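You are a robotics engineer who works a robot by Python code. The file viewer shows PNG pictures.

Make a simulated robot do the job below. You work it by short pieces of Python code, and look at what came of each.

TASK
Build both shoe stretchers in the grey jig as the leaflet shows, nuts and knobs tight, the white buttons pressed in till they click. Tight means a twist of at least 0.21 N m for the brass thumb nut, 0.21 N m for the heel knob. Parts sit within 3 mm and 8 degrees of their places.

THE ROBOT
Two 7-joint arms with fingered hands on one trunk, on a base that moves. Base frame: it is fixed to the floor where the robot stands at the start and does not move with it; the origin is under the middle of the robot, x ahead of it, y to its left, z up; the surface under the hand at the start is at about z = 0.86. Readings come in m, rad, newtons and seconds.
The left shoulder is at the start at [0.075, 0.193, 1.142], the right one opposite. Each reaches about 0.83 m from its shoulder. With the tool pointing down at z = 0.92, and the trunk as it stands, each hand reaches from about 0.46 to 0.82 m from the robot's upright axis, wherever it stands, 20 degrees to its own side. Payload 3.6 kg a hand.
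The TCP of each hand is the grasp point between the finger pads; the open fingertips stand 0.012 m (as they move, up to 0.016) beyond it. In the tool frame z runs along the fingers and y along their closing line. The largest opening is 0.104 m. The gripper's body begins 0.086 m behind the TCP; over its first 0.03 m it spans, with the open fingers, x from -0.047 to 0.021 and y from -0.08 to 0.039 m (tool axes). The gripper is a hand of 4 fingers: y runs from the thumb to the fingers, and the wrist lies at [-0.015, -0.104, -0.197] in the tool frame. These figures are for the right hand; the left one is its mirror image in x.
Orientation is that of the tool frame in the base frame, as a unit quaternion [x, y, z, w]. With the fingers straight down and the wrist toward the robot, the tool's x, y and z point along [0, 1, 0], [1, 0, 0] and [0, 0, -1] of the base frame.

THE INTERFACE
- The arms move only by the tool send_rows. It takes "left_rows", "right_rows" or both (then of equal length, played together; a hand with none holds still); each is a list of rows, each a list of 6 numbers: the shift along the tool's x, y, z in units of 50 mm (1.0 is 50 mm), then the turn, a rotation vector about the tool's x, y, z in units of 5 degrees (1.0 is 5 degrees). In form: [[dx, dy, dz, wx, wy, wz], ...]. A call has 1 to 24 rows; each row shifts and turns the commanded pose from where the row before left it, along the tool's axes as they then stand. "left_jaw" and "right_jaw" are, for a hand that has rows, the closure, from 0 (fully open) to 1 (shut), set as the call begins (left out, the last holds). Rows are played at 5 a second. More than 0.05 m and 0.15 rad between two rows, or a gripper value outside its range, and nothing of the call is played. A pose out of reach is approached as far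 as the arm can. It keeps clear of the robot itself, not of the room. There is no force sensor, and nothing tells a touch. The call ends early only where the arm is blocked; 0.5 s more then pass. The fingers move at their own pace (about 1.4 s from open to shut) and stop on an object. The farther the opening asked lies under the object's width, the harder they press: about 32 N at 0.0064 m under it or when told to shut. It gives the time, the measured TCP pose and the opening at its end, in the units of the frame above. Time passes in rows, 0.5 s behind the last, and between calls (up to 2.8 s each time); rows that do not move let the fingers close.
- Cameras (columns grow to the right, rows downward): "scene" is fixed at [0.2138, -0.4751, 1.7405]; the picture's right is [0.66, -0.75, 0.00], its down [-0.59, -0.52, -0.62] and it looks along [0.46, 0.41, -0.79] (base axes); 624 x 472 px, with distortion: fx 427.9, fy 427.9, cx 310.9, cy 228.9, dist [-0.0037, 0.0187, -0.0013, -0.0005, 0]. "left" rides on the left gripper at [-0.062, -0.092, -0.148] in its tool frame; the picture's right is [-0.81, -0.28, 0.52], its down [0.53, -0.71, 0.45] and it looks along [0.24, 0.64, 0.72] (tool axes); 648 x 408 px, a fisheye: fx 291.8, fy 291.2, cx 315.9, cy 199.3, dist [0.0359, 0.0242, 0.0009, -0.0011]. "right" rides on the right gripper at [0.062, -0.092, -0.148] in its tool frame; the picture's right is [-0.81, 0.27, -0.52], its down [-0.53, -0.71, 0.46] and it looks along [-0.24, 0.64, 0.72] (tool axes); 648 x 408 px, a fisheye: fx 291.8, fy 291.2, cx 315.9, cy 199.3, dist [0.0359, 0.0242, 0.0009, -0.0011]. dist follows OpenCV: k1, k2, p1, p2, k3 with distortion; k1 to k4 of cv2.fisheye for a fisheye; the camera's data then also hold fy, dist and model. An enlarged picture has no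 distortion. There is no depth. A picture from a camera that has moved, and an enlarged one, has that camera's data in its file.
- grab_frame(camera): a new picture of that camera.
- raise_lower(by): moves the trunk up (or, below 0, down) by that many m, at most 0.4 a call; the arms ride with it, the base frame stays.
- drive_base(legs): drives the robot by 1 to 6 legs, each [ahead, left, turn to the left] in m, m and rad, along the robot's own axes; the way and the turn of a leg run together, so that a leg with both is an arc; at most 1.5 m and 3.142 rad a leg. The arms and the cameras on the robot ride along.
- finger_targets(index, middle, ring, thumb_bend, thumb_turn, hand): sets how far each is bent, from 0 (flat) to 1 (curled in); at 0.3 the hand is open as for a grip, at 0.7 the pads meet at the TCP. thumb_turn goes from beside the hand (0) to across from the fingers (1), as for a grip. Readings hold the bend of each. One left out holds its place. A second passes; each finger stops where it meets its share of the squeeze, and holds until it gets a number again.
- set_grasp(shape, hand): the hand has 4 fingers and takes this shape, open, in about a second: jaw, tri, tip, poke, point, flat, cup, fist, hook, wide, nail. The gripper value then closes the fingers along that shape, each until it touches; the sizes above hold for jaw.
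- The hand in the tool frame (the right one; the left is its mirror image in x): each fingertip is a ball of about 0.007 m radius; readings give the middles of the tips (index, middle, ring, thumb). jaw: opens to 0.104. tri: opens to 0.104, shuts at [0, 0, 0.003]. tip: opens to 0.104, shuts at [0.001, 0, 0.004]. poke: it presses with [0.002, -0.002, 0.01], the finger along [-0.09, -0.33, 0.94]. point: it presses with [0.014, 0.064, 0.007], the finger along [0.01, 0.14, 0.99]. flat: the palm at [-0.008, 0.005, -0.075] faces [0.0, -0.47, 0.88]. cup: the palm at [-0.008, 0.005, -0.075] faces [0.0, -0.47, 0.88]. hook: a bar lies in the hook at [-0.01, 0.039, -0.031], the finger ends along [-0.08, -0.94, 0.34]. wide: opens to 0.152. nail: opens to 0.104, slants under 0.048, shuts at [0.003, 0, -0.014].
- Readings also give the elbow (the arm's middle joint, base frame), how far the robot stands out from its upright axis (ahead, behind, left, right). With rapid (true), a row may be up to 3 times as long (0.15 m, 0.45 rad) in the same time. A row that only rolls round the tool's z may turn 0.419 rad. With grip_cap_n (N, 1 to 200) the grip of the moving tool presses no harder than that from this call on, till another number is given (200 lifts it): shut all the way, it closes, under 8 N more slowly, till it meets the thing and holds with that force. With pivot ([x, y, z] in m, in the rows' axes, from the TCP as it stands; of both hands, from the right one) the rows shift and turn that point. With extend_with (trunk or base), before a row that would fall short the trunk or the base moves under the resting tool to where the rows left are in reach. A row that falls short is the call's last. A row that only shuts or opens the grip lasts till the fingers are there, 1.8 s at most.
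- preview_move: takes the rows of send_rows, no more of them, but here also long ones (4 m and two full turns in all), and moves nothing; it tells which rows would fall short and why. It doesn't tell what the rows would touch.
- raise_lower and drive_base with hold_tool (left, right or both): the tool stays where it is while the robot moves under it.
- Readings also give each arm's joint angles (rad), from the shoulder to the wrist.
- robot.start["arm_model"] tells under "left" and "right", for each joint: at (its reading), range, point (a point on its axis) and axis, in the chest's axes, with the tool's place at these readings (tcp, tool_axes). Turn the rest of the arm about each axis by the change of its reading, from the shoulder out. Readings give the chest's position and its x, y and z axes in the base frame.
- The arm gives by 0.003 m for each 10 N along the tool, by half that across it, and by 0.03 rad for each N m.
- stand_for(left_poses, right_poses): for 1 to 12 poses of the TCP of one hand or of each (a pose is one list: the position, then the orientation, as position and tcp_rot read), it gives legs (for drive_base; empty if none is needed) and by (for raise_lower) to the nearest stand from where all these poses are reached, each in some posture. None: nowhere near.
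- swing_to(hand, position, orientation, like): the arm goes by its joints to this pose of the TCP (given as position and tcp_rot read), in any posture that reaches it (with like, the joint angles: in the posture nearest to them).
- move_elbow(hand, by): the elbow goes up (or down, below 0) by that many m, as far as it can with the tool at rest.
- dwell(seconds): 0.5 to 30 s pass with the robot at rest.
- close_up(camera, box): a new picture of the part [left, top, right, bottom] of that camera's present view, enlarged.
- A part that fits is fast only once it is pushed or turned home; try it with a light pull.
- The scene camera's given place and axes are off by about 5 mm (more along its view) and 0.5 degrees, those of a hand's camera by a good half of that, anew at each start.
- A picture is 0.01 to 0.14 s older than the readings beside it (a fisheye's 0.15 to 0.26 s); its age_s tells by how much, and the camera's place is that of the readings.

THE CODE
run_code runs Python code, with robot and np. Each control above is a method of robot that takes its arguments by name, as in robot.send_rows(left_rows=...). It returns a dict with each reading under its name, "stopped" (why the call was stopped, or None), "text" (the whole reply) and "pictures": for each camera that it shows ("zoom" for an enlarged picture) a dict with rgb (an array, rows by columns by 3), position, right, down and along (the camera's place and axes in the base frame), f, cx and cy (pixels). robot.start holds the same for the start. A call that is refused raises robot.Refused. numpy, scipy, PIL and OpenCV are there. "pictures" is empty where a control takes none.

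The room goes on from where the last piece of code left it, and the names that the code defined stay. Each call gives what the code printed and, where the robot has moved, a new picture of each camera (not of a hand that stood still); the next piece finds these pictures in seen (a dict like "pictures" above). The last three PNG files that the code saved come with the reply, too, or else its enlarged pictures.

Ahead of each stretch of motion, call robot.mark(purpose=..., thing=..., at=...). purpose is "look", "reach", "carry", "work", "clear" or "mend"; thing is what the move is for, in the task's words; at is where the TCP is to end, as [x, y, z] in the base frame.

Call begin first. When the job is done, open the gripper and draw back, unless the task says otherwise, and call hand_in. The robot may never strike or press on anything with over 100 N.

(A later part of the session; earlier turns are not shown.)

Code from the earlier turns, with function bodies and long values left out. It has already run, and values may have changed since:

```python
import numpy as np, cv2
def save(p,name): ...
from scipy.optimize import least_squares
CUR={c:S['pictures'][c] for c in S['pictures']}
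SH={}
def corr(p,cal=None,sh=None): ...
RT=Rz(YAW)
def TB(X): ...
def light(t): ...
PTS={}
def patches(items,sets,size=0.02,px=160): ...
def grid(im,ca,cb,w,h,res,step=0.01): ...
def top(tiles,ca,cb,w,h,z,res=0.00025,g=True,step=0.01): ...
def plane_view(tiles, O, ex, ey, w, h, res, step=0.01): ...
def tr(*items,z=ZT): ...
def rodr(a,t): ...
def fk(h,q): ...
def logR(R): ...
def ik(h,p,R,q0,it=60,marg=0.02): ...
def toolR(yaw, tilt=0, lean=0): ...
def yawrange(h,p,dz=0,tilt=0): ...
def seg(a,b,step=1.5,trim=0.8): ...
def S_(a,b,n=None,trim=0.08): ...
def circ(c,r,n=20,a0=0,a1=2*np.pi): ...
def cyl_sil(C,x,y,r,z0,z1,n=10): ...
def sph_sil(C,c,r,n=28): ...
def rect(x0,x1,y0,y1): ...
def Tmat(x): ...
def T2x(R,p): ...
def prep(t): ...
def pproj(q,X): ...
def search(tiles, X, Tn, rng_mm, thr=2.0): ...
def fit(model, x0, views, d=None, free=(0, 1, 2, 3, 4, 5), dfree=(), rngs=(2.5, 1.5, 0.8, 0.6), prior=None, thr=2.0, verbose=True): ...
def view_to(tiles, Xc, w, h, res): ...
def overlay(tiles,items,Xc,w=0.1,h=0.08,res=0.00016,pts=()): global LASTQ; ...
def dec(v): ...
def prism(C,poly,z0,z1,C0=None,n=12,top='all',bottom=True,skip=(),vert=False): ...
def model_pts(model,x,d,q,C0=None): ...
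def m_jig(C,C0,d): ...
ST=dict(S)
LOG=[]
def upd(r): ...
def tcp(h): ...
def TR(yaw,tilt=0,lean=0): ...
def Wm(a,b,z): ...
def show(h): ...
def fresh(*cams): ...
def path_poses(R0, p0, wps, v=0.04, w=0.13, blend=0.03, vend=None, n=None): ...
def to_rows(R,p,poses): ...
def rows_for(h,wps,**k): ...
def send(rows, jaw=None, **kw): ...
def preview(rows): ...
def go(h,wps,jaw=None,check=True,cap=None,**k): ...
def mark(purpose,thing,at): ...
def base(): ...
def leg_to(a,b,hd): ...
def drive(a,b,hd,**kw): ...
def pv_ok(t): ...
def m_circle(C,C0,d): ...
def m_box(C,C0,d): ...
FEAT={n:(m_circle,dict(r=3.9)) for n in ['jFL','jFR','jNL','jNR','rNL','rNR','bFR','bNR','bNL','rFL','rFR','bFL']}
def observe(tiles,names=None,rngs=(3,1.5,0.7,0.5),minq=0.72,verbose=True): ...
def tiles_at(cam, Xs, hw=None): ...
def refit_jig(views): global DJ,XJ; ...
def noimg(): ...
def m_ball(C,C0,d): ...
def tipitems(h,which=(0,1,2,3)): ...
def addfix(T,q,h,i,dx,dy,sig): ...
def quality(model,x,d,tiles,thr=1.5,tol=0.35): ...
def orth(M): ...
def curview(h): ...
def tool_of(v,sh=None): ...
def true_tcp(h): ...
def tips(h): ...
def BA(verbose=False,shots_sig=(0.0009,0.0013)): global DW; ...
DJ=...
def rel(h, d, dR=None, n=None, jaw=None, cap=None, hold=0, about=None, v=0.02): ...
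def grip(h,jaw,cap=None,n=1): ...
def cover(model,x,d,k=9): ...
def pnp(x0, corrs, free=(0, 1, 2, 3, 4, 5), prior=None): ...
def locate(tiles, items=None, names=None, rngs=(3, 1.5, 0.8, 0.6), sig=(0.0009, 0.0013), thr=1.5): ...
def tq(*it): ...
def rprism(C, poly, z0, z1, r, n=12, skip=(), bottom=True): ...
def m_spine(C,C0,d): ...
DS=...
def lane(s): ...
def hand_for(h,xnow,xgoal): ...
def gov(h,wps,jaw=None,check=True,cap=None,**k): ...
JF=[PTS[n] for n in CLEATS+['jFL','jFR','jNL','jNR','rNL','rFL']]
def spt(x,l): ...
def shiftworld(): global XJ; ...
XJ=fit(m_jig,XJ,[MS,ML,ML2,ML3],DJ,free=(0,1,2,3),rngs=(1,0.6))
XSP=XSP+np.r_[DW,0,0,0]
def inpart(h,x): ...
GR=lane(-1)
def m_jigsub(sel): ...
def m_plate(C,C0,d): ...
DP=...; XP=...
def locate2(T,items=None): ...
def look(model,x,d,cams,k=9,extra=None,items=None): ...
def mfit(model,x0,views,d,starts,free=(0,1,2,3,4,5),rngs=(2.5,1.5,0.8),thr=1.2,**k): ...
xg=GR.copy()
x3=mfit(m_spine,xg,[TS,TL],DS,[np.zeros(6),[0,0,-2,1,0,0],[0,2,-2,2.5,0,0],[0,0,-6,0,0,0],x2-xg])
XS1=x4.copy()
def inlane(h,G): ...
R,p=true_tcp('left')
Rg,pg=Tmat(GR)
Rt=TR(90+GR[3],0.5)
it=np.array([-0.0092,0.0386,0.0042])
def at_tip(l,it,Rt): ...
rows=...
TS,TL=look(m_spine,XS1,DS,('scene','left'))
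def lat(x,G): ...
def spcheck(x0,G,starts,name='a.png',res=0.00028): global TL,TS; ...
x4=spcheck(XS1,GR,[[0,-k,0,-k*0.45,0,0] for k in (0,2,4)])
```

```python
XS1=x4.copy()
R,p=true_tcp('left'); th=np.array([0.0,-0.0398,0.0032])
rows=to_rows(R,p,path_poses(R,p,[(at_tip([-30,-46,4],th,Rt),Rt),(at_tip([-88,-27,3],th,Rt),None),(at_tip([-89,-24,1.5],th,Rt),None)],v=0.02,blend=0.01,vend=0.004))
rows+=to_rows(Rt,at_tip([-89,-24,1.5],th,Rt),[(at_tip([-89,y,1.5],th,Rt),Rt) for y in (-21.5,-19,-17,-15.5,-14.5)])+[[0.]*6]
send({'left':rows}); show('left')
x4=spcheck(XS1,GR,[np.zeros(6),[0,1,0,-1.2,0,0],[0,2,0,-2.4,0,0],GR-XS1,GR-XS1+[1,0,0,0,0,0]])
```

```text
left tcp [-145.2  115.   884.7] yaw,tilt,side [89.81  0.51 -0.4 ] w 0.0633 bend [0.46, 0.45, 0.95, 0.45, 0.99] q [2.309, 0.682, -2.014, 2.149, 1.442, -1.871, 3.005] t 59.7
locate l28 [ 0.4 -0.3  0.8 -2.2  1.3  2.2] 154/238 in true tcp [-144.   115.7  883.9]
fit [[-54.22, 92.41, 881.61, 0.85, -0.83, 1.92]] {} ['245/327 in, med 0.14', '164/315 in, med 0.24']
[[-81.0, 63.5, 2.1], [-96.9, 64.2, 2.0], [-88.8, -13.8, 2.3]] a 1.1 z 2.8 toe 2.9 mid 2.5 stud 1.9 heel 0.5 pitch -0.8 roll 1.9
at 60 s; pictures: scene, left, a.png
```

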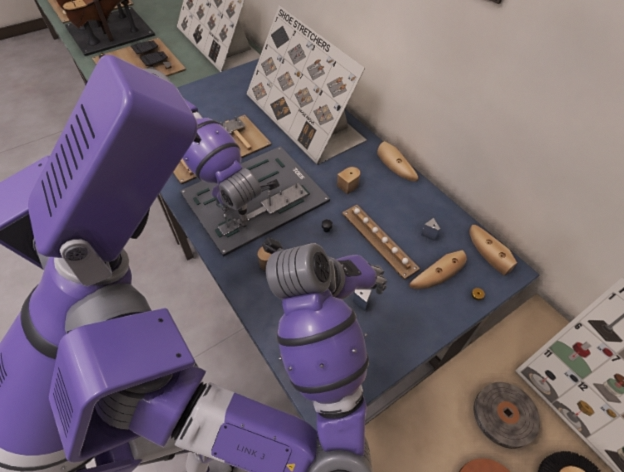

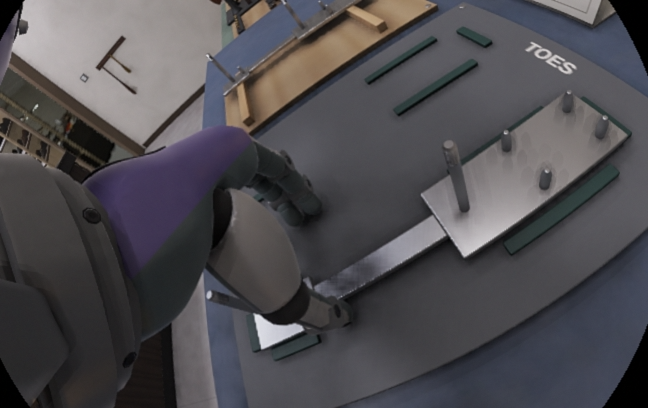

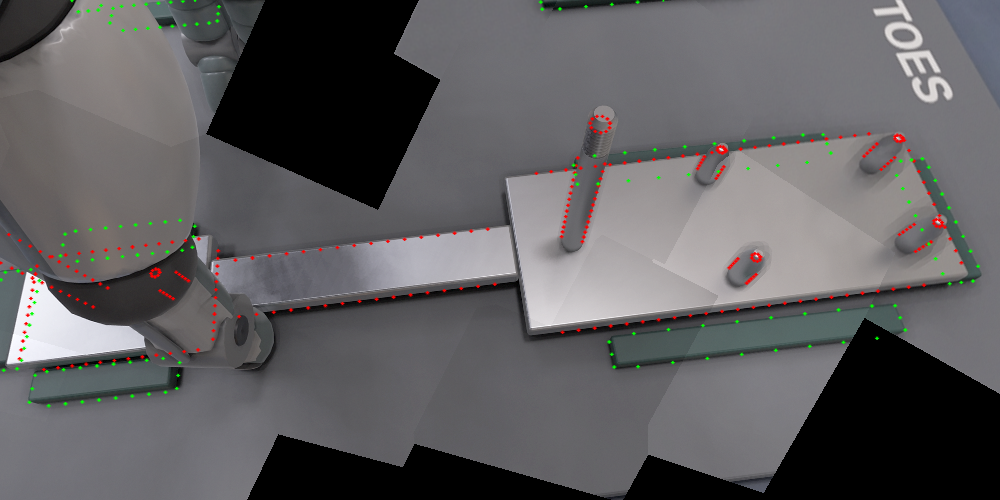

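```python
XS1=x4.copy()
R,p=true_tcp('left')
rows=to_rows(R,p,path_poses(R,p,[(at_tip([-80,-30,4],th,Rt),Rt),(at_tip([-32,-41,4],th,Rt),None),(at_tip([-5,36,1.2],it,Rt),None)],v=0.02,blend=0.01,vend=0.004))
rows+=to_rows(Rt,at_tip([-5,36,1.2],it,Rt),[(at_tip([x_,y,1.0],it,Rt),Rt) for x_,y in ((-5,33.5),(-5,31),(-5.3,29.3),(-5.8,28))])+[[0.]*6]
send({'left':rows}); show('left')
x4=spcheck(XS1,GR,[np.zeros(6),GR-XS1,GR-XS1+[1,-0.5,0,0,0,0]])
```

```text
left tcp [-69.   80.2 884.7] yaw,tilt,side [90.26  0.5  -0.28] w 0.0656 bend [0.44, 0.45, 0.95, 0.45, 0.99] q [2.288, 0.483, -2.018, 1.791, 1.468, -1.815, 2.84] t 62.2
locate l29 [ 2.3 -0.3  2.5  0.7 -3.   2.5] 189/237 in true tcp [-69.3  79.9 883.5]
fit [[-54.01, 91.51, 881.74, 0.78, -0.84, 1.42]] {} ['119/327 in, med 0.40', '218/327 in, med 0.09']
[[-5.0, 30.4, 1.0], [-22.7, 28.1, 1.8], [-14.2, -50.3, 1.2]] a 1.4 z 3.0 toe 1.9 mid 1.5 stud 1.0 heel -0.2 pitch -0.8 roll 1.4
at 62 s; pictures: scene, left, a.png
```

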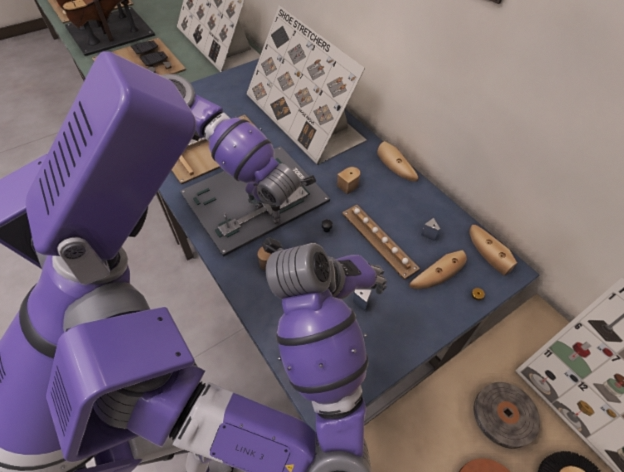

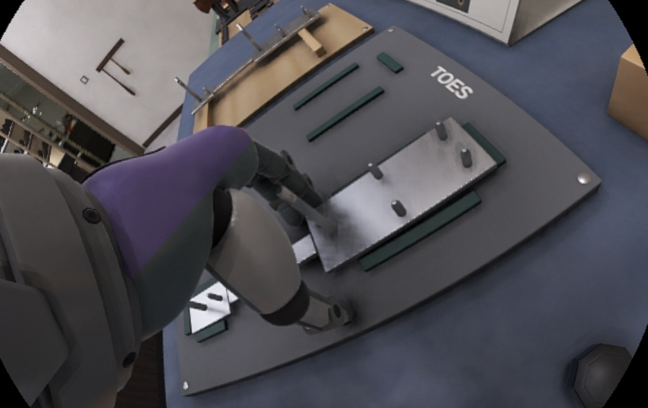

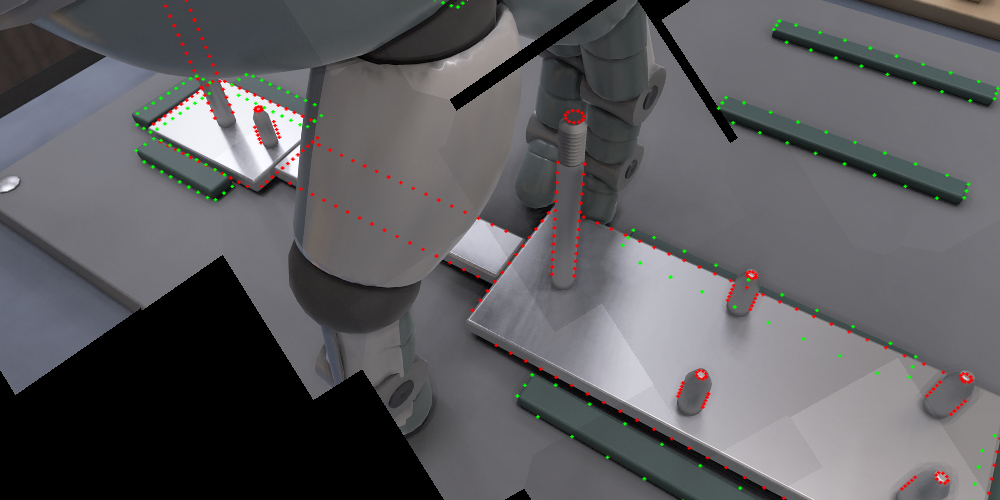

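```python
XS1=x4.copy()
rel('left',[-0.8,-2.2,0],n=2,hold=1)
x4=spcheck(XS1,GR,[np.zeros(6),GR-XS1,GR-XS1+[1,-0.5,0,0,0,0]])
```

```text
left tcp [-71.9  78.  884. ] yaw,tilt,side [90.26  0.6  -0.16] w 0.0653 bend [0.44, 0.45, 0.95, 0.45, 0.99] q [2.286, 0.48, -2.016, 1.794, 1.471, -1.817, 2.843] t 63.3
locate l30 [ 1.1  0.4  1.9 -0.2 -3.4  4.2] 198/238 in true tcp [-70.5  78.5 883.5]
fit [[-54.25, 89.75, 881.0, 0.19, -0.76, -0.72]] {} ['169/327 in, med 0.22', '197/327 in, med 0.12']
[[-6.6, 27.6, 0.8], [-23.9, 26.7, 1.9], [-15.5, -52.1, 1.9]] a 1.1 z 2.2 toe -0.7 mid -0.7 stud -0.7 heel -0.7 pitch -0.8 roll -0.7
at 63 s; pictures: scene, a.png
```

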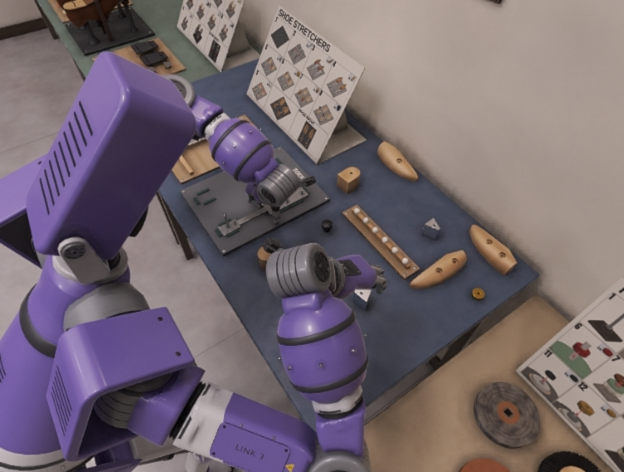

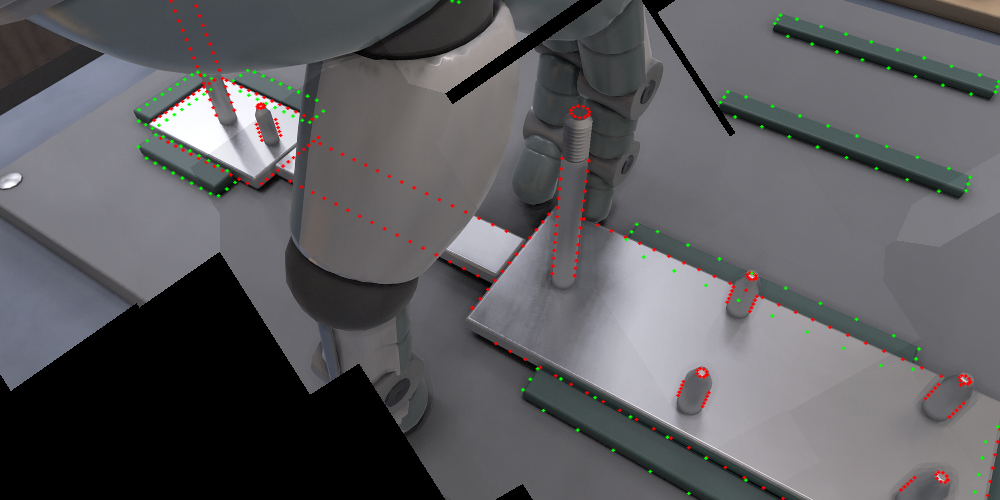

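```python
XS1=x4.copy()
R,p=true_tcp('left'); md=np.array([0.0092,0.0388,0.0042])
rows=to_rows(R,p,path_poses(R,p,[(at_tip([-22,32,22],md,Rt),Rt),(at_tip([18,22,26],md,Rt),None),(at_tip([17,-0.7,26],md,Rt),None),(at_tip([13,-0.7,26],md,Rt),None)],v=0.015,blend=0.006,vend=0.003))
rows+=to_rows(Rt,at_tip([13,-0.7,26],md,Rt),[(at_tip([x_,-0.7,26],md,Rt),Rt) for x_ in (11,9.5,8.2)])+[[0.]*6]
send({'left':rows}); show('left')
x4=spcheck(XS1,GR,[np.zeros(6),GR-XS1,GR-XS1+[0,-0.5,0,0,0,0]])
```

```text
left tcp [-39.   49.7 907.8] yaw,tilt,side [90.15  0.48 -0.17] w 0.0643 bend [0.45, 0.45, 0.95, 0.45, 0.99] q [2.351, 0.351, -2.046, 1.62, 1.559, -1.792, 2.756] t 66.1
locate l31 [ 1.4 -0.   1.7 -0.2 -0.1  0.8] 222/283 in true tcp [-38.4  50.6 907.3]
fit [[-56.4, 89.72, 878.84, 0.16, 0.0, -0.57]] {} ['119/327 in, med 0.38', '162/327 in, med 0.10']
[[26.5, -0.7, 25.0], [8.3, -1.5, 25.2], [16.8, -80.0, 24.4]] a -1.0 z 0.1 toe -0.8 mid -0.8 stud -0.7 heel -0.7 pitch 0.0 roll -0.6
at 66 s; pictures: scene, left, a.png
```

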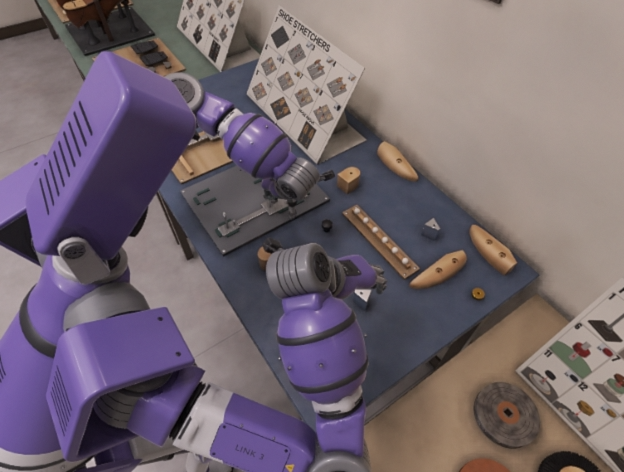

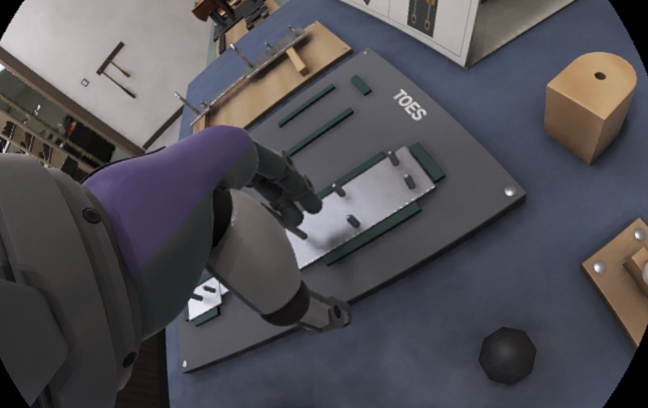

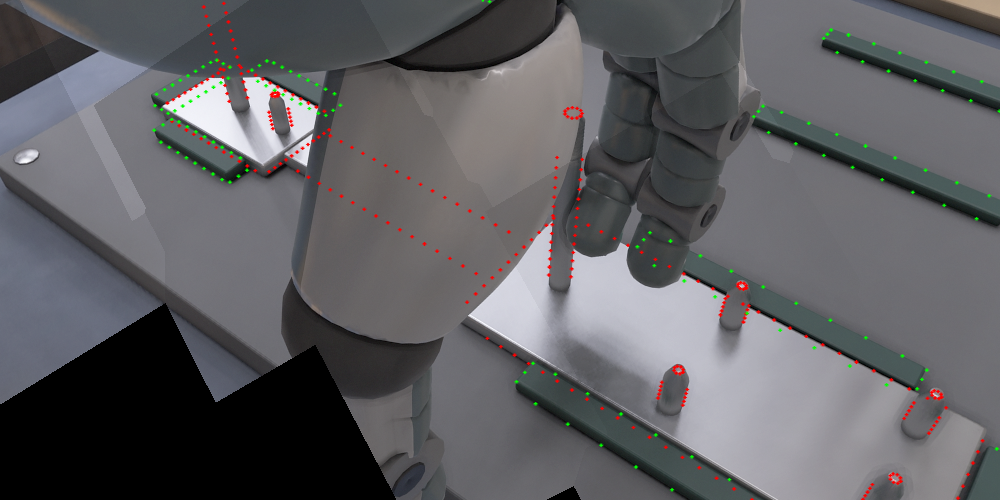

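```python
XR=x4.copy(); XR[4:]=0
X2=XSP[1].copy(); print(X2)
R,p=true_tcp('left'); tg=spt(X2,[-5,0,0]); Rt=TR(90+X2[3],0.5)
mark('reach','second spine',tg)
rows=to_rows(R,p,path_poses(R,p,[(p+RT@[0.005,0,0.012],R),(p+RT@[0.005,0.005,0.062],R),(tg+[0,0,0.085],Rt),(tg+[0,0,0.016],None)],v=0.04,blend=0.015,vend=0.008))+[[0.]*6]
t=preview({'left':rows}); print(t[:200]); assert pv_ok(t)
send({'left':rows},{'left':0.38}); show('left')
STATIC=[(m_jigsub(('L',)),XJ,DJ),(m_plate,XP,DP),(m_spine,XR,DS)]
BF=[PTS[n] for n in ('bFL','bFR','bNL','bNR','jFL','cL0','cL2','cL3','cL4')]
TS,TL=look(m_spine,X2,DS,('scene','left'),extra=BF,items=STATIC+[(m_spine,X2,DS)])
X2=fit(m_spine,X2,[TS,TL],DS,free=(0,1,2,3),rngs=(1.5,0.8,0.6),thr=1.2); print(ST['left_fingertips']); print(inpart('left',X2))
a=overlay(TL,[(m_spine,X2,DS)]+tipitems('left',(0,1,3)),tg+[0,0,0.01],0.13,0.1,0.00018)
b=overlay(TS,[(m_spine,X2,DS)]+tipitems('left',(0,1,3)),tg+[0,0,0.01],0.11,0.1,0.00018)
save(np.hstack([a,b]),'a.png')
```

```text
[-56.8332 441.737  886.6092   0.2572   0.       0.    ]
every row is in reach
left fingertips at the last pose, as now bent (base frame): [[0.808, 0.478, 0.899], [0.791, 0.482, 0.899], [0.763, 0.442, 0.958], [0.78, 0.404, 0.899]]
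left tcp [-62.9 442.5 902.1] yaw,tilt,side [90.15  0.36 -0.07] w 0.0642 bend [0.45, 0.45, 0.95, 0.45, 0.99] q [2.409, 1.22, -2.128, 1.531, 1.065, -1.524, 1.934] t 69.7
locate l32 [-1.1 -1.9  1.  -1.6 -2.1  1.9] 273/356 in true tcp [-63.1 442.8 902.3]
fit [[-56.79, 441.7, 886.39, 0.2, 0.0, 0.0]] {} ['144/327 in, med 0.20', '224/327 in, med 0.09']
[[-0.0096, 0.0392, 0.0039], [0.0086, 0.0398, 0.0034], [0.0258, -0.0071, -0.0555], [0.0, -0.0401, 0.0037]]
[[  3.3  40.4  12.3]
 [-14.9  41.   12.8]
 [-32.1  -6.4  71.3]
 [ -6.3 -38.9  11.9]]
at 70 s; pictures: scene, left, a.png
```

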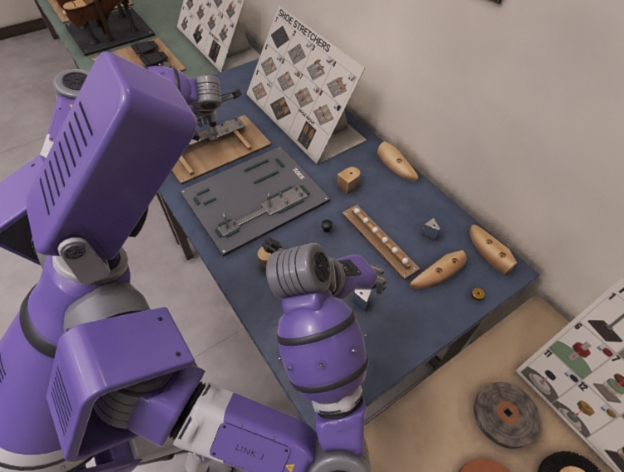

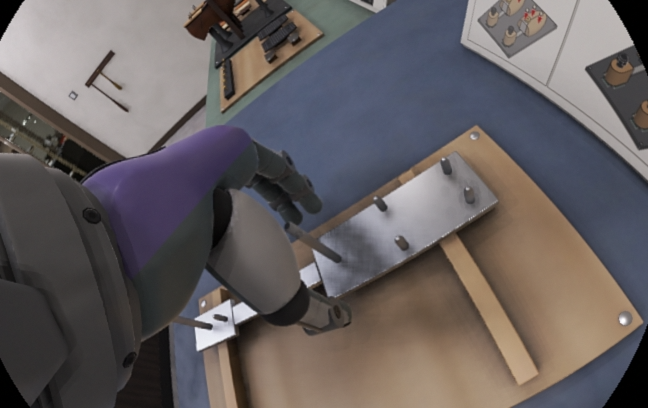

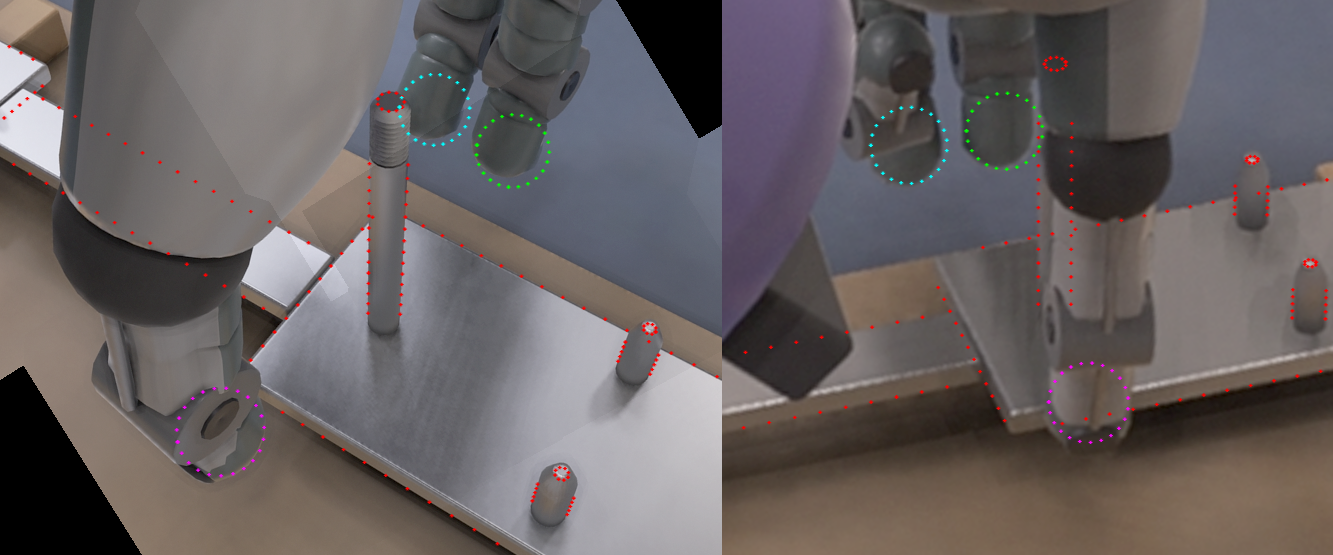

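```python
rel('left',[1.6,-0.8,-16.3],v=0.008)
grip('left',1.0,cap=16,n=1)
mark('carry','second spine',hand_for('left',X2,lane(1))[0])
rel('left',[0,0,9],v=0.005,hold=1); print(ST['left_fingertips'])
TS,TL=look(m_spine,X2+[0,0,8,0,0,0],DS,('scene','left'),extra=BF)
x2=mfit(m_spine,X2,[TS,TL],DS,[np.zeros(6),[0,0,7,0,0,0],[0,0,6,0,2,0],[0,0,6,0,-2,0]],rngs=(4,2.5,1.5,0.8)); print(inpart('left',x2),np.round(x2-X2,2))
a=overlay(TL,[(m_spine,x2,DS)]+tipitems('left',(0,1,3)),tg+[0,0,0.01],0.15,0.1,0.0002)
b=overlay(TS,[(m_spine,x2,DS)]+tipitems('left',(0,1,3)),tg+[0,0,0.01],0.13,0.1,0.0002)
save(np.hstack([a,b]),'a.png')
```

```text
left tcp [-61.6 439.  886.7] yaw,tilt,side [90.15  0.37 -0.18] w 0.0642 bend [0.45, 0.45, 0.95, 0.45, 0.99] q [2.368, 1.21, -2.128, 1.522, 1.058, -1.494, 1.962] t 70.8
left tcp [-61.4 439.1 886.7] yaw,tilt,side [90.15  0.37 -0.18] w 0.0425 bend [0.54, 0.54, 0.99, 0.54, 1.0] q [2.368, 1.208, -2.128, 1.522, 1.058, -1.494, 1.96] t 72.5
[[-0.0091, 0.0276, 0.0042], [0.0094, 0.0278, 0.0035], [0.0245, -0.0067, -0.0615], [-0.0003, -0.0293, 0.003]]
left tcp [-61.1 440.3 894.8] yaw,tilt,side [90.15  0.36 -0.07] w 0.0419 bend [0.54, 0.54, 1.0, 0.55, 1.0] q [2.382, 1.211, -2.115, 1.525, 1.061, -1.515, 1.946] t 73.8
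[[-0.0091, 0.0276, 0.0042], [0.0094, 0.0278, 0.0035], [0.0252, -0.0051, -0.0655], [-0.0003, -0.0293, 0.003]]
locate l35 [  7.7  -0.5   0.5   0.6 -14.3   0.1] 33/42 in true tcp [-56.4 438.4 894.7]
fit [[-56.88, 438.44, 896.24, -0.68, -0.67, 0.02]] {} ['116/327 in, med 0.22', '84/327 in, med 0.23']
[[  8.9  27.8  -5.5]
 [ -9.6  27.6  -4.4]
 [-23.3  -6.6  64.4]
 [  1.2 -29.3  -5. ]] [-0.09 -3.27  9.85 -0.89 -0.67  0.02]
at 74 s; pictures: scene, left, a.png
```

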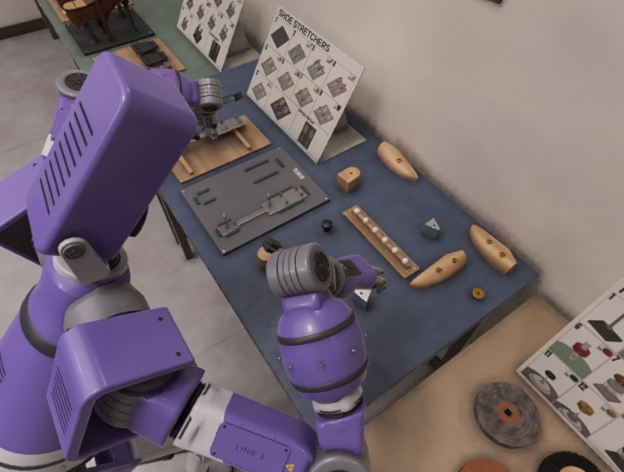

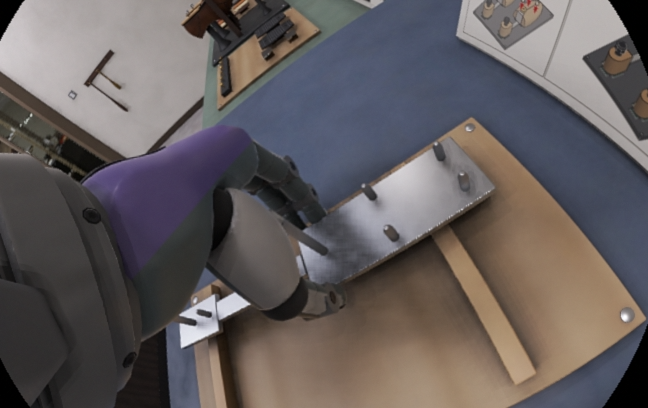

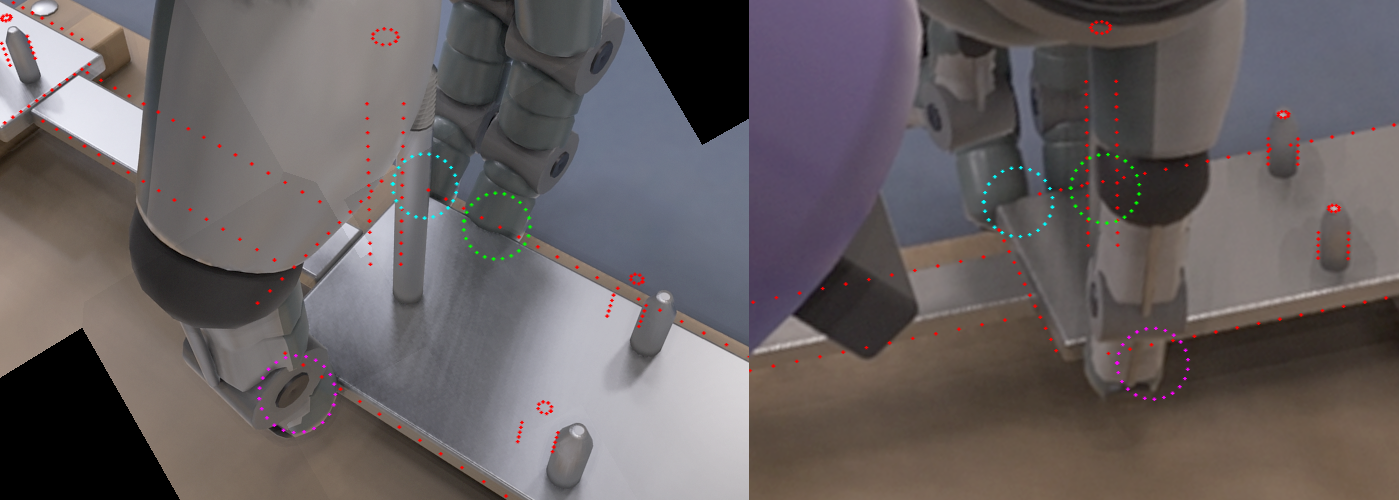

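```python
SH['l35']=SH['l32'].copy()
locate(TL,[],names=['bFL','bFR'],rngs=(2,1,0.6),sig=(0.0007,0.0007))
x2=mfit(m_spine,X2,[TS,TL],DS,[[0,0,8,0,0,0],[0,0,6,0,0,0],[0,0,7,0,1,0],[0,0,7,0,-1,0]],rngs=(3,2,1.2,0.8)); print(inpart('left',x2),np.round(x2-X2,2))
save(overlay(TL,[(m_spine,x2,DS)]+tipitems('left',(0,1,3)),tg+[0,0,0.01],0.25,0.12,0.0003),'a.png')
```

```text
locate l35 [-4.   0.5  0.6 15.9 -0.1  0. ] 25/31 in true tcp [-63.  442.5 899.9]
fit [[-56.45, 440.24, 894.68, -0.98, -1.04, 0.14]] {} ['113/327 in, med 0.23', '131/327 in, med 0.16']
[[  2.2  29.9   1.5]
 [-16.2  29.9   2.4]
 [-30.8  -4.3  71. ]
 [ -5.9 -27.1   1.8]] [ 0.35 -1.46  8.29 -1.19 -1.04  0.14]
at 74 s; pictures: a.png
```

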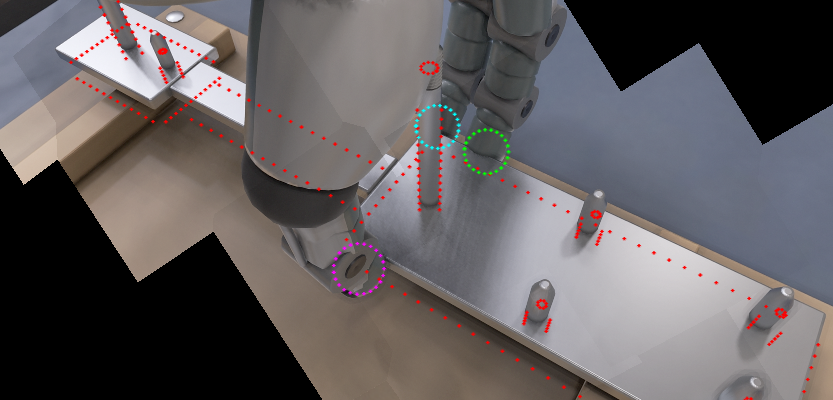

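```python
def rob(r,c): return np.sign(r)*c*np.sqrt(np.log1p((r/c)**2))
def locate(tiles,items=None,names=None,rngs=(3,1.5,0.8,0.6),sig=(0.001,0.002),thr=1.5,verbose=True):
    shot=tiles[0]['shot']; s=SH.get(shot,np.zeros(6)).copy()
    items=list(items if items is not None else STATIC)+[(FEAT[n][0],np.r_[TB(PTS[n])*1000,0,0,0],FEAT[n][1]) for n in (names if names is not None else [k for k in FEAT if k[0] in 'jrb'])]
    for rng in rngs:
        SH[shot]=s; q0=corr(tiles[0]); M=[model_pts(m,x,d,q0) for m,x,d in items]; X=np.vstack([m[0] for m in M]); Tn=np.vstack([m[1] for m in M])
        ms=search(tiles,X,Tn,rng,thr)
        def res(v,raw=False):
            qq=corr(tiles[0],sh=v/1000); r=[np.zeros(0)]
            for q,idx,tgt,nr,mmpp,w in ms:
                q2=dict(q,position=qq['position'],right=qq['right'],down=qq['down'],along=qq['along']); r.append(((pproj(q2,X[idx])[0]-tgt)*nr).sum(1)*mmpp*(1 if raw else w))
            r=np.concatenate(r)
            return r if raw else np.r_[rob(r,max(0.15,rng/5)),max(0.35,rng/4)*v/1000/np.repeat(sig,3)]
        s=least_squares(res,s*1000,max_nfev=20).x/1000
    SH[shot]=s; r=res(s*1000,True)
    if verbose: print('locate',shot,np.round(s*1000,1),'%d/%d in'%((np.abs(r)<0.3).sum(),len(r)),'true tcp',np.round(TB(tool_of(tiles[0])[1])*1000,1))
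def fit(model,x0,views,d=None,free=(0,1,2,3,4,5),dfree=(),rngs=(2.5,1.5,0.8,0.6),prior=None,thr=2.0,verbose=True):
    xs=np.atleast_2d(np.array(x0,float)).copy(); d=dict(d or {}); free=list(free); xs0=xs.copy(); d0=dict(d)
    pr=np.array(prior if prior is not None else [5,5,5,5,5,5],float); views=[v for v in views if len(v)]
    for rng in rngs:
        data=[]
        for i,x in enumerate(xs):
            for tiles in views:
                q0=corr(tiles[0]); X,Tn,C0=model_pts(model,x,d,q0); data.append((i,q0,C0,search(tiles,X,Tn,rng,thr),len(X)))
        def unpack(v):
            y=xs.copy(); y[:,free]=v[:len(xs)*len(free)].reshape(len(xs),-1); e=dict(d); e.update(zip(dfree,v[len(xs)*len(free):])); return y,e
        def res(v,split=False):
            y,e=unpack(v); r=[]
            for i,q0,C0,ms,_ in data:
                X=model_pts(model,y[i],e,q0,C0)[0]; rr=[np.zeros(0)]
                for q,idx,tgt,nr,mmpp,w in ms: rr.append(((pproj(q,X[idx])[0]-tgt)*nr).sum(1)*mmpp*(1 if split else w))
                r.append(np.concatenate(rr))
            if split: return r
            return np.concatenate([rob(np.concatenate(r),max(0.12,rng/5)),(max(0.3,rng/4)*(y-xs0)/pr)[:,free].ravel(),[0.05*(e[k]-d0[k]) for k in dfree]])
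        v0=np.r_[xs[:,free].ravel(),[d[k] for k in dfree]]
        sol=least_squares(lambda u:res(v0+u),np.zeros(len(v0)),max_nfev=15); v=v0+sol.x
        rs=res(v,True); xs,d=unpack(v)
    if verbose:
        print('fit',np.round(xs,2).tolist(),{k:round(float(d[k]),2) for k in dfree},[ '%d/%d in, med %.2f'%((np.abs(r)<0.3).sum(),dd[4],np.median(np.abs(r)) if len(r) else 9) for r,dd in zip(rs,data)])
    xs=xs[0] if np.ndim(x0)==1 else xs
    return (xs,d) if dfree else xs
SH['l35']=np.zeros(6); locate(TL,[],names=['bFL','bFR'],rngs=(2,1,0.6))
x2=mfit(m_spine,X2,[TS,TL],DS,[[0,0,8,0,0,0],[0,0,6,0,0,0],[0,-1.5,8,-1,-1,0],[0,0,7,0,-1,0]],rngs=(3,2,1.2,0.8)); print(inpart('left',x2),np.round(x2-X2,2))
save(overlay(TL,[(m_spine,x2,DS)]+tipitems('left',(0,1,3)),tg+[0,0,0.01],0.25,0.12,0.0003),'a.png')
```

```text
locate l35 [-0.9  0.2  0.6  0.4 -0.8  0.4] 10/24 in true tcp [-61.9 439.6 897.6]
fit [[-56.76, 439.31, 896.77, 0.06, 0.43, 1.21]] {} ['66/327 in, med 0.41', '191/327 in, med 0.14']
[[  4.   27.9  -3.8]
 [-14.5  28.1  -3.2]
 [-30.9  -3.9  66.1]
 [ -4.8 -29.   -1.9]] [ 0.04 -2.39 10.39 -0.14  0.43  1.21]
at 74 s; pictures: a.png
```

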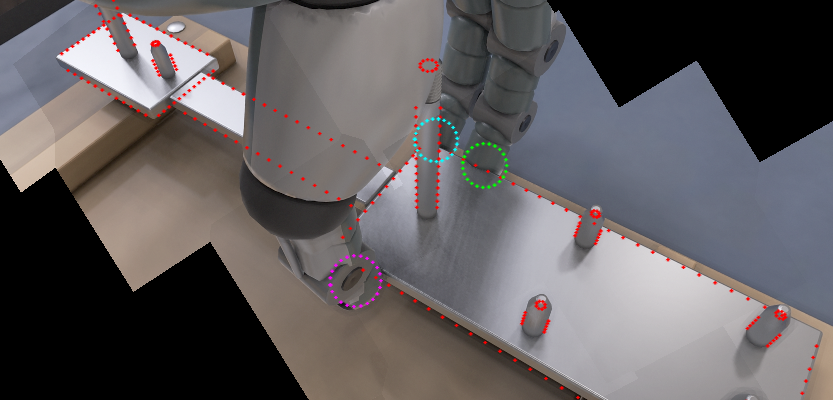

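```python
GL=lane(1); print(GL)
x2[2]-=1.5; SH['l35'][2]+=0.001
xg=GL+[0,0,11.5,0,0,0]
R,p=true_tcp('left')
xa=x2+[0,-20,3,0,0,0]; xb=GL+[0,15,19,0,0,0]
rows=to_rows(R,p,path_poses(R,p,[hand_for('left',x2,x) for x in (xa,xb,xg)],v=0.025,w=0.03,blend=0.01,vend=0.004))+[[0.]*6]
send({'left':rows}); show('left'); print(ST['left_fingertips'])
STATIC=[(m_jigsub(('L2','L5','L0')),XJ,DJ),(m_plate,XP,DP),(m_spine,XR,DS)]
x3=spcheck(xg,GL,[np.zeros(6),[0,0,-1.5,0,0,0],[0,0,1.5,0,0,0],[0,0,0,0,1,0],[0,0,0,0,-1,0]],res=0.00024); print(inpart('left',x3))
```

```text
[-55.8183 222.7474 878.7878   0.1984   0.       0.    ]
left tcp [-59.  224.3 891.3] yaw,tilt,side [90.15 -1.   -0.36] w 0.0415 bend [0.54, 0.54, 1.0, 0.55, 1.0] q [2.307, 0.88, -2.026, 1.833, 1.25, -1.763, 2.508] t 76.3
[[-0.0091, 0.0276, 0.0042], [0.0094, 0.0278, 0.0035], [0.0252, -0.0051, -0.0655], [-0.0003, -0.0293, 0.003]]
locate l36 [-1.4 -1.9  2.3 -1.1 -2.4  0.7] 217/249 in true tcp [-58.8 225.8 892.1]
fit [[-53.98, 222.96, 891.25, 0.15, -0.16, -1.1]] {} ['232/327 in, med 0.12', '88/327 in, med 0.28']
[[6.1, 30.6, 8.7], [-12.4, 30.8, 9.3], [-2.6, -26.3, 10.7]] a 1.8 z 12.5 toe 0.1 mid 0.2 stud 0.2 heel 0.3 pitch -0.2 roll -1.1
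[[  4.3  30.5  -3.2]
 [-14.2  30.6  -2.5]
 [-30.1  -2.6  66.3]
 [ -4.4 -26.4  -2.2]]
at 76 s; pictures: scene, left, a.png
```

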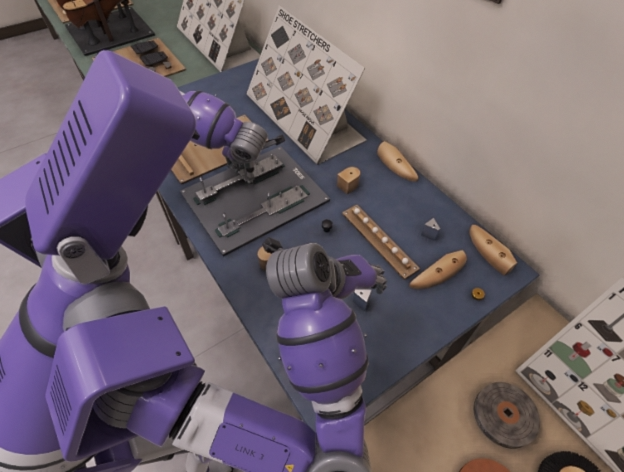

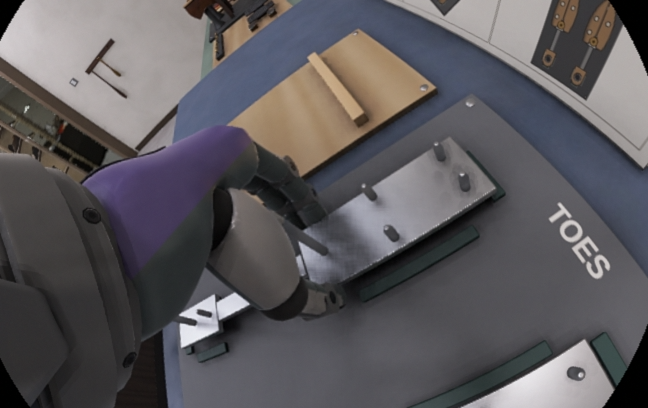

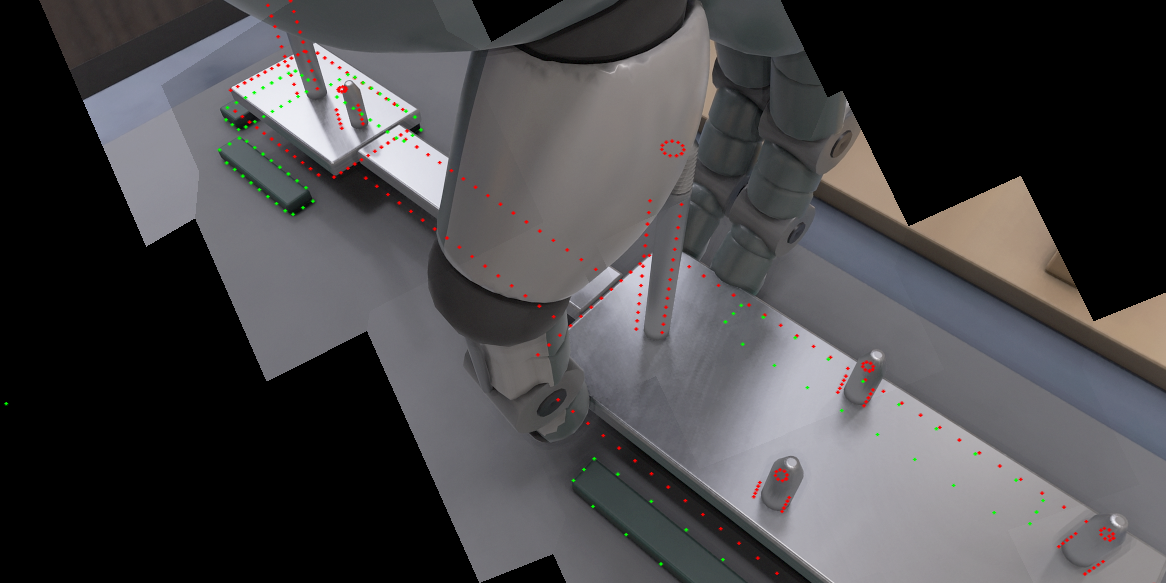

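```python
def along_ray(T,x):
    d=TB(Tmat(x)[1])-TB(corr(T[0])['position']); return np.r_[d/np.linalg.norm(d),0,0,0]
def mfit2(model,x0,views,d,steps=(-4,-2,0,2,4),**k):
    a=along_ray(views[0],x0); return mfit(model,x0,views,d,[s*a for s in steps],**k)
x3=mfit2(m_spine,x3,[TS,TL],DS,rngs=(1.5,0.8)); print(lat(x3,GL),inpart('left',x3))
save(overlay(TL,[(m_spine,x3,DS),(m_jig,XJ,DJ)],Tmat(x3)[1]-RT@[0.02,0,0],0.28,0.14,0.0003),'a.png')
```

```text
fit [[-53.24, 224.85, 889.27, -0.08, -0.44, -0.95]] {} ['244/327 in, med 0.13', '111/327 in, med 0.23']
a 2.6 z 10.5 toe 1.7 mid 1.9 stud 2.1 heel 2.7 pitch -0.4 roll -1.0 [[  3.4  28.6  -1.3]
 [-15.1  28.6  -0.6]
 [-30.5  -4.5  68.4]
 [ -5.  -28.4  -0.2]]
at 76 s; pictures: a.png
```

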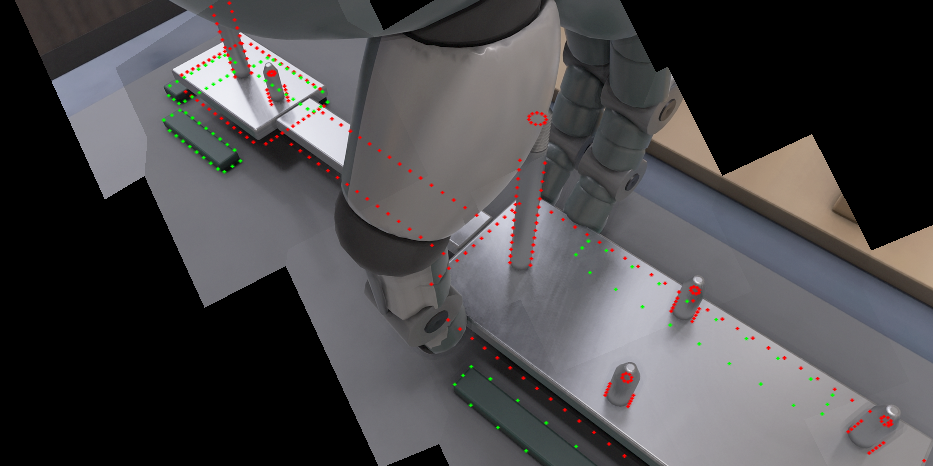

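```python
r=robot.grab_frame(camera='left'); print(r['text'], r['pictures']['left']['position'], CUR['left']['position'], np.abs(r['pictures']['left']['rgb'].astype(int)-CUR['left']['rgb']).mean(), len(rows))
xl=mfit(m_spine,x3,[TL],DS,[[0,0,2,0,0,0],[0,2,2,0,0,0],[0,0,4,0,0,0]]); print(lat(xl,GL),inpart('left',xl))
fresh('right','scene'); TRr=tiles_at('right',list(cover(m_spine,x3,DS))+JF); locate2(TRr); TS=tiles_at('scene',cover(m_spine,x3,DS))
xr=mfit2(m_spine,x3,[TS,TRr],DS,rngs=(1.5,0.8)); print(lat(xr,GL))
save(overlay(TS,[(m_spine,xr,DS),(m_jig,XJ,DJ)],Tmat(x3)[1]-RT@[0.02,0,0],0.28,0.14,0.00025),'a.png')
```

```text
taken [0.7766 0.128  1.0418] [0.7766 0.128  1.0418] 2.4481965625756477 12
fit [[-53.66, 225.28, 892.39, 0.14, -0.25, -1.91]] {} ['221/327 in, med 0.08']
a 2.2 z 13.6 toe 2.4 mid 2.5 stud 2.5 heel 2.7 pitch -0.3 roll -1.9 [[  3.9  28.3  -4. ]
 [-14.6  28.4  -3.3]
 [-30.4  -5.8  65.1]
 [ -4.7 -28.7  -3.8]]
locate r6 [ 0.6 -2.5  1.5 -0.2  0.  -1.9] 204/391 in true tcp [-121.5 -312.6 1059.9]
fit [[-52.73, 226.16, 887.89, -0.34, -0.72, -0.59]] {} ['240/327 in, med 0.12', '31/315 in, med 0.68']
a 3.1 z 9.1 toe 2.6 mid 3.0 stud 3.4 heel 4.6 pitch -0.7 roll -0.6
at 76 s; pictures: a.png
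```

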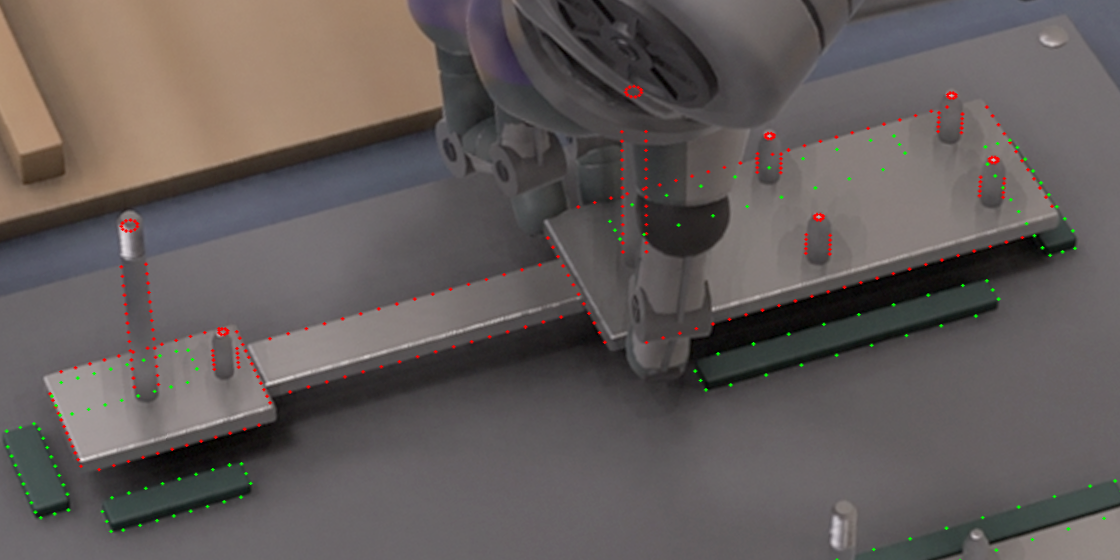

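```python
print([l['time'] for l in LOG[-6:]])
upd(robot.dwell(seconds=0.5)); show('left')
TS,TL=look(m_spine,xl,DS,('scene','left'))
xl=mfit(m_spine,xl,[TL],DS,[[0,0,0,0,0,0],[0,-2,-2,0,0,0],[0,-3,-1,0,0,0]]); print(lat(xl,GL),inpart('left',xl))
x3=mfit2(m_spine,xl,[TS,TL],DS,rngs=(2,1.5,0.8)); print(lat(x3,GL))
noimg()
```

```text
[66.1, 69.7, 70.8, 72.5, 73.8, 76.3]
left tcp [-59.  224.5 891.4] yaw,tilt,side [90.15 -1.11 -0.37] w 0.0415 bend [0.54, 0.54, 1.0, 0.55, 1.0] q [2.309, 0.881, -2.026, 1.833, 1.251, -1.763, 2.508] t 76.8
locate l37 [-0.6  0.3  1.5 -1.6 -1.5  1. ] 210/239 in true tcp [-59.  223.7 891.3]
fit [[-53.87, 223.1, 891.62, 0.08, -0.22, -2.11]] {} ['224/327 in, med 0.09']
a 1.9 z 12.8 toe 0.2 mid 0.3 stud 0.4 heel 0.6 pitch -0.2 roll -2.1 [[  3.9  28.3  -3.9]
 [-14.6  28.4  -3.3]
 [-30.4  -5.9  65. ]
 [ -4.7 -28.7  -3.9]]
fit [[-53.88, 223.37, 891.21, 0.11, -0.24, -1.22]] {} ['238/327 in, med 0.12', '201/327 in, med 0.10']
a 1.9 z 12.4 toe 0.5 mid 0.5 stud 0.6 heel 0.8 pitch -0.2 roll -1.2
at 77 s; pictures: scene, z.png
```

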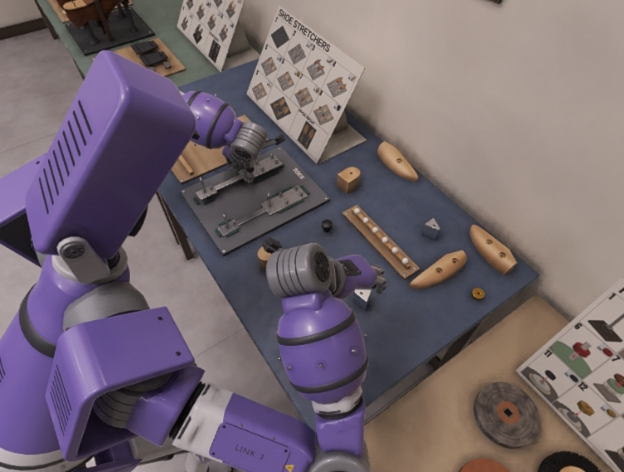

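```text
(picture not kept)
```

```python
Z3=[[0.]*6]*3
x3=(x3+xl)/2
xg=GL+[0,0,6.8,0,0,0]
R,p=true_tcp('left')
rows=to_rows(R,p,path_poses(R,p,[hand_for('left',x3,xg+[0,0,3,0,0,0]),hand_for('left',x3,xg)],v=0.003,w=0.02,blend=0.001))
send({'left':rows+Z3},{'left':1.0},grip_cap_n=8); show('left'); print(ST['left_fingertips'])
TS,TL=look(m_spine,xg,DS,('scene','left'))
xl=mfit(m_spine,xg,[TL],DS,[[0,0,0,0,0,0],[0,0,-2,0,0,0],[0,0,1.5,0,0,0],[0,0,-6.8,0,0,0]]); print(lat(xl,GL),inpart('left',xl))
x3=fit(m_spine,xl,[TS,TL],DS,rngs=(1.5,0.8,0.6),thr=1.2); print(lat(x3,GL))
noimg()
```

```text
left tcp [-61.4 223.8 884.7] yaw,tilt,side [90.26  0.92 -0.  ] w 0.0416 bend [0.53, 0.54, 1.0, 0.54, 1.0] q [2.29, 0.862, -2.037, 1.829, 1.234, -1.775, 2.527] t 78.2
[[-0.0091, 0.0276, 0.0042], [0.0083, 0.0284, 0.0044], [0.0241, -0.0043, -0.066], [0.0001, -0.0294, 0.0035]]
locate l38 [ 0.3  0.3  1.1 -1.8 -1.3  1. ] 206/250 in true tcp [-61.  224.1 884.4]
fit [[-55.65, 223.32, 884.11, 0.24, 0.61, -0.28]] {} ['212/327 in, med 0.09']
a 0.2 z 5.3 toe 0.6 mid 0.6 stud 0.6 heel 0.5 pitch 0.6 roll -0.3 [[  3.8  28.5  -3.4]
 [-13.6  29.3  -3.8]
 [-30.1  -4.7  65.9]
 [ -5.3 -28.5  -3.8]]
fit [[-55.67, 223.46, 883.74, 0.28, 0.75, 0.28]] {} ['218/327 in, med 0.15', '207/327 in, med 0.13']
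a 0.1 z 5.0 toe 0.8 mid 0.8 stud 0.7 heel 0.5 pitch 0.8 roll 0.3
at 78 s; pictures: scene, left, z.png
```

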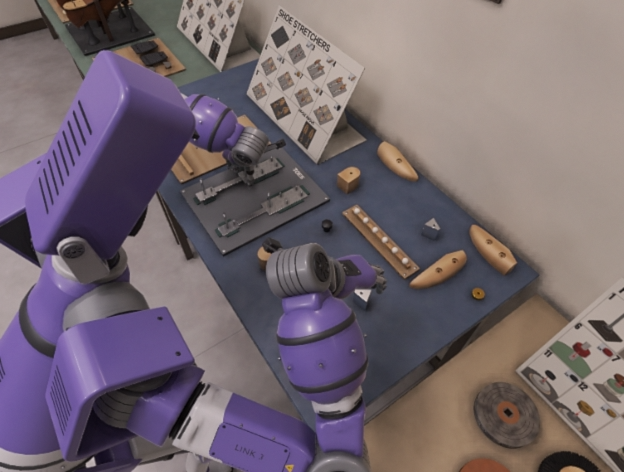

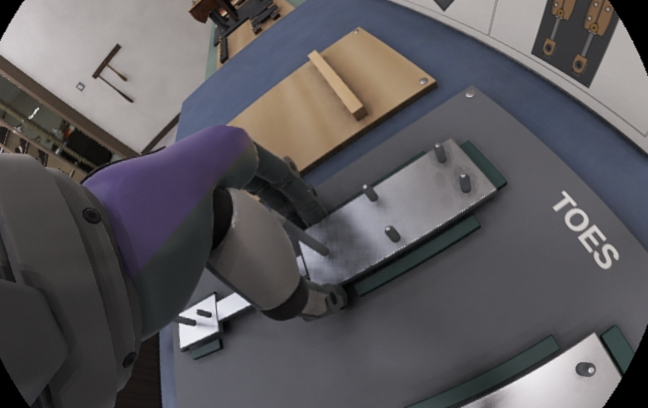

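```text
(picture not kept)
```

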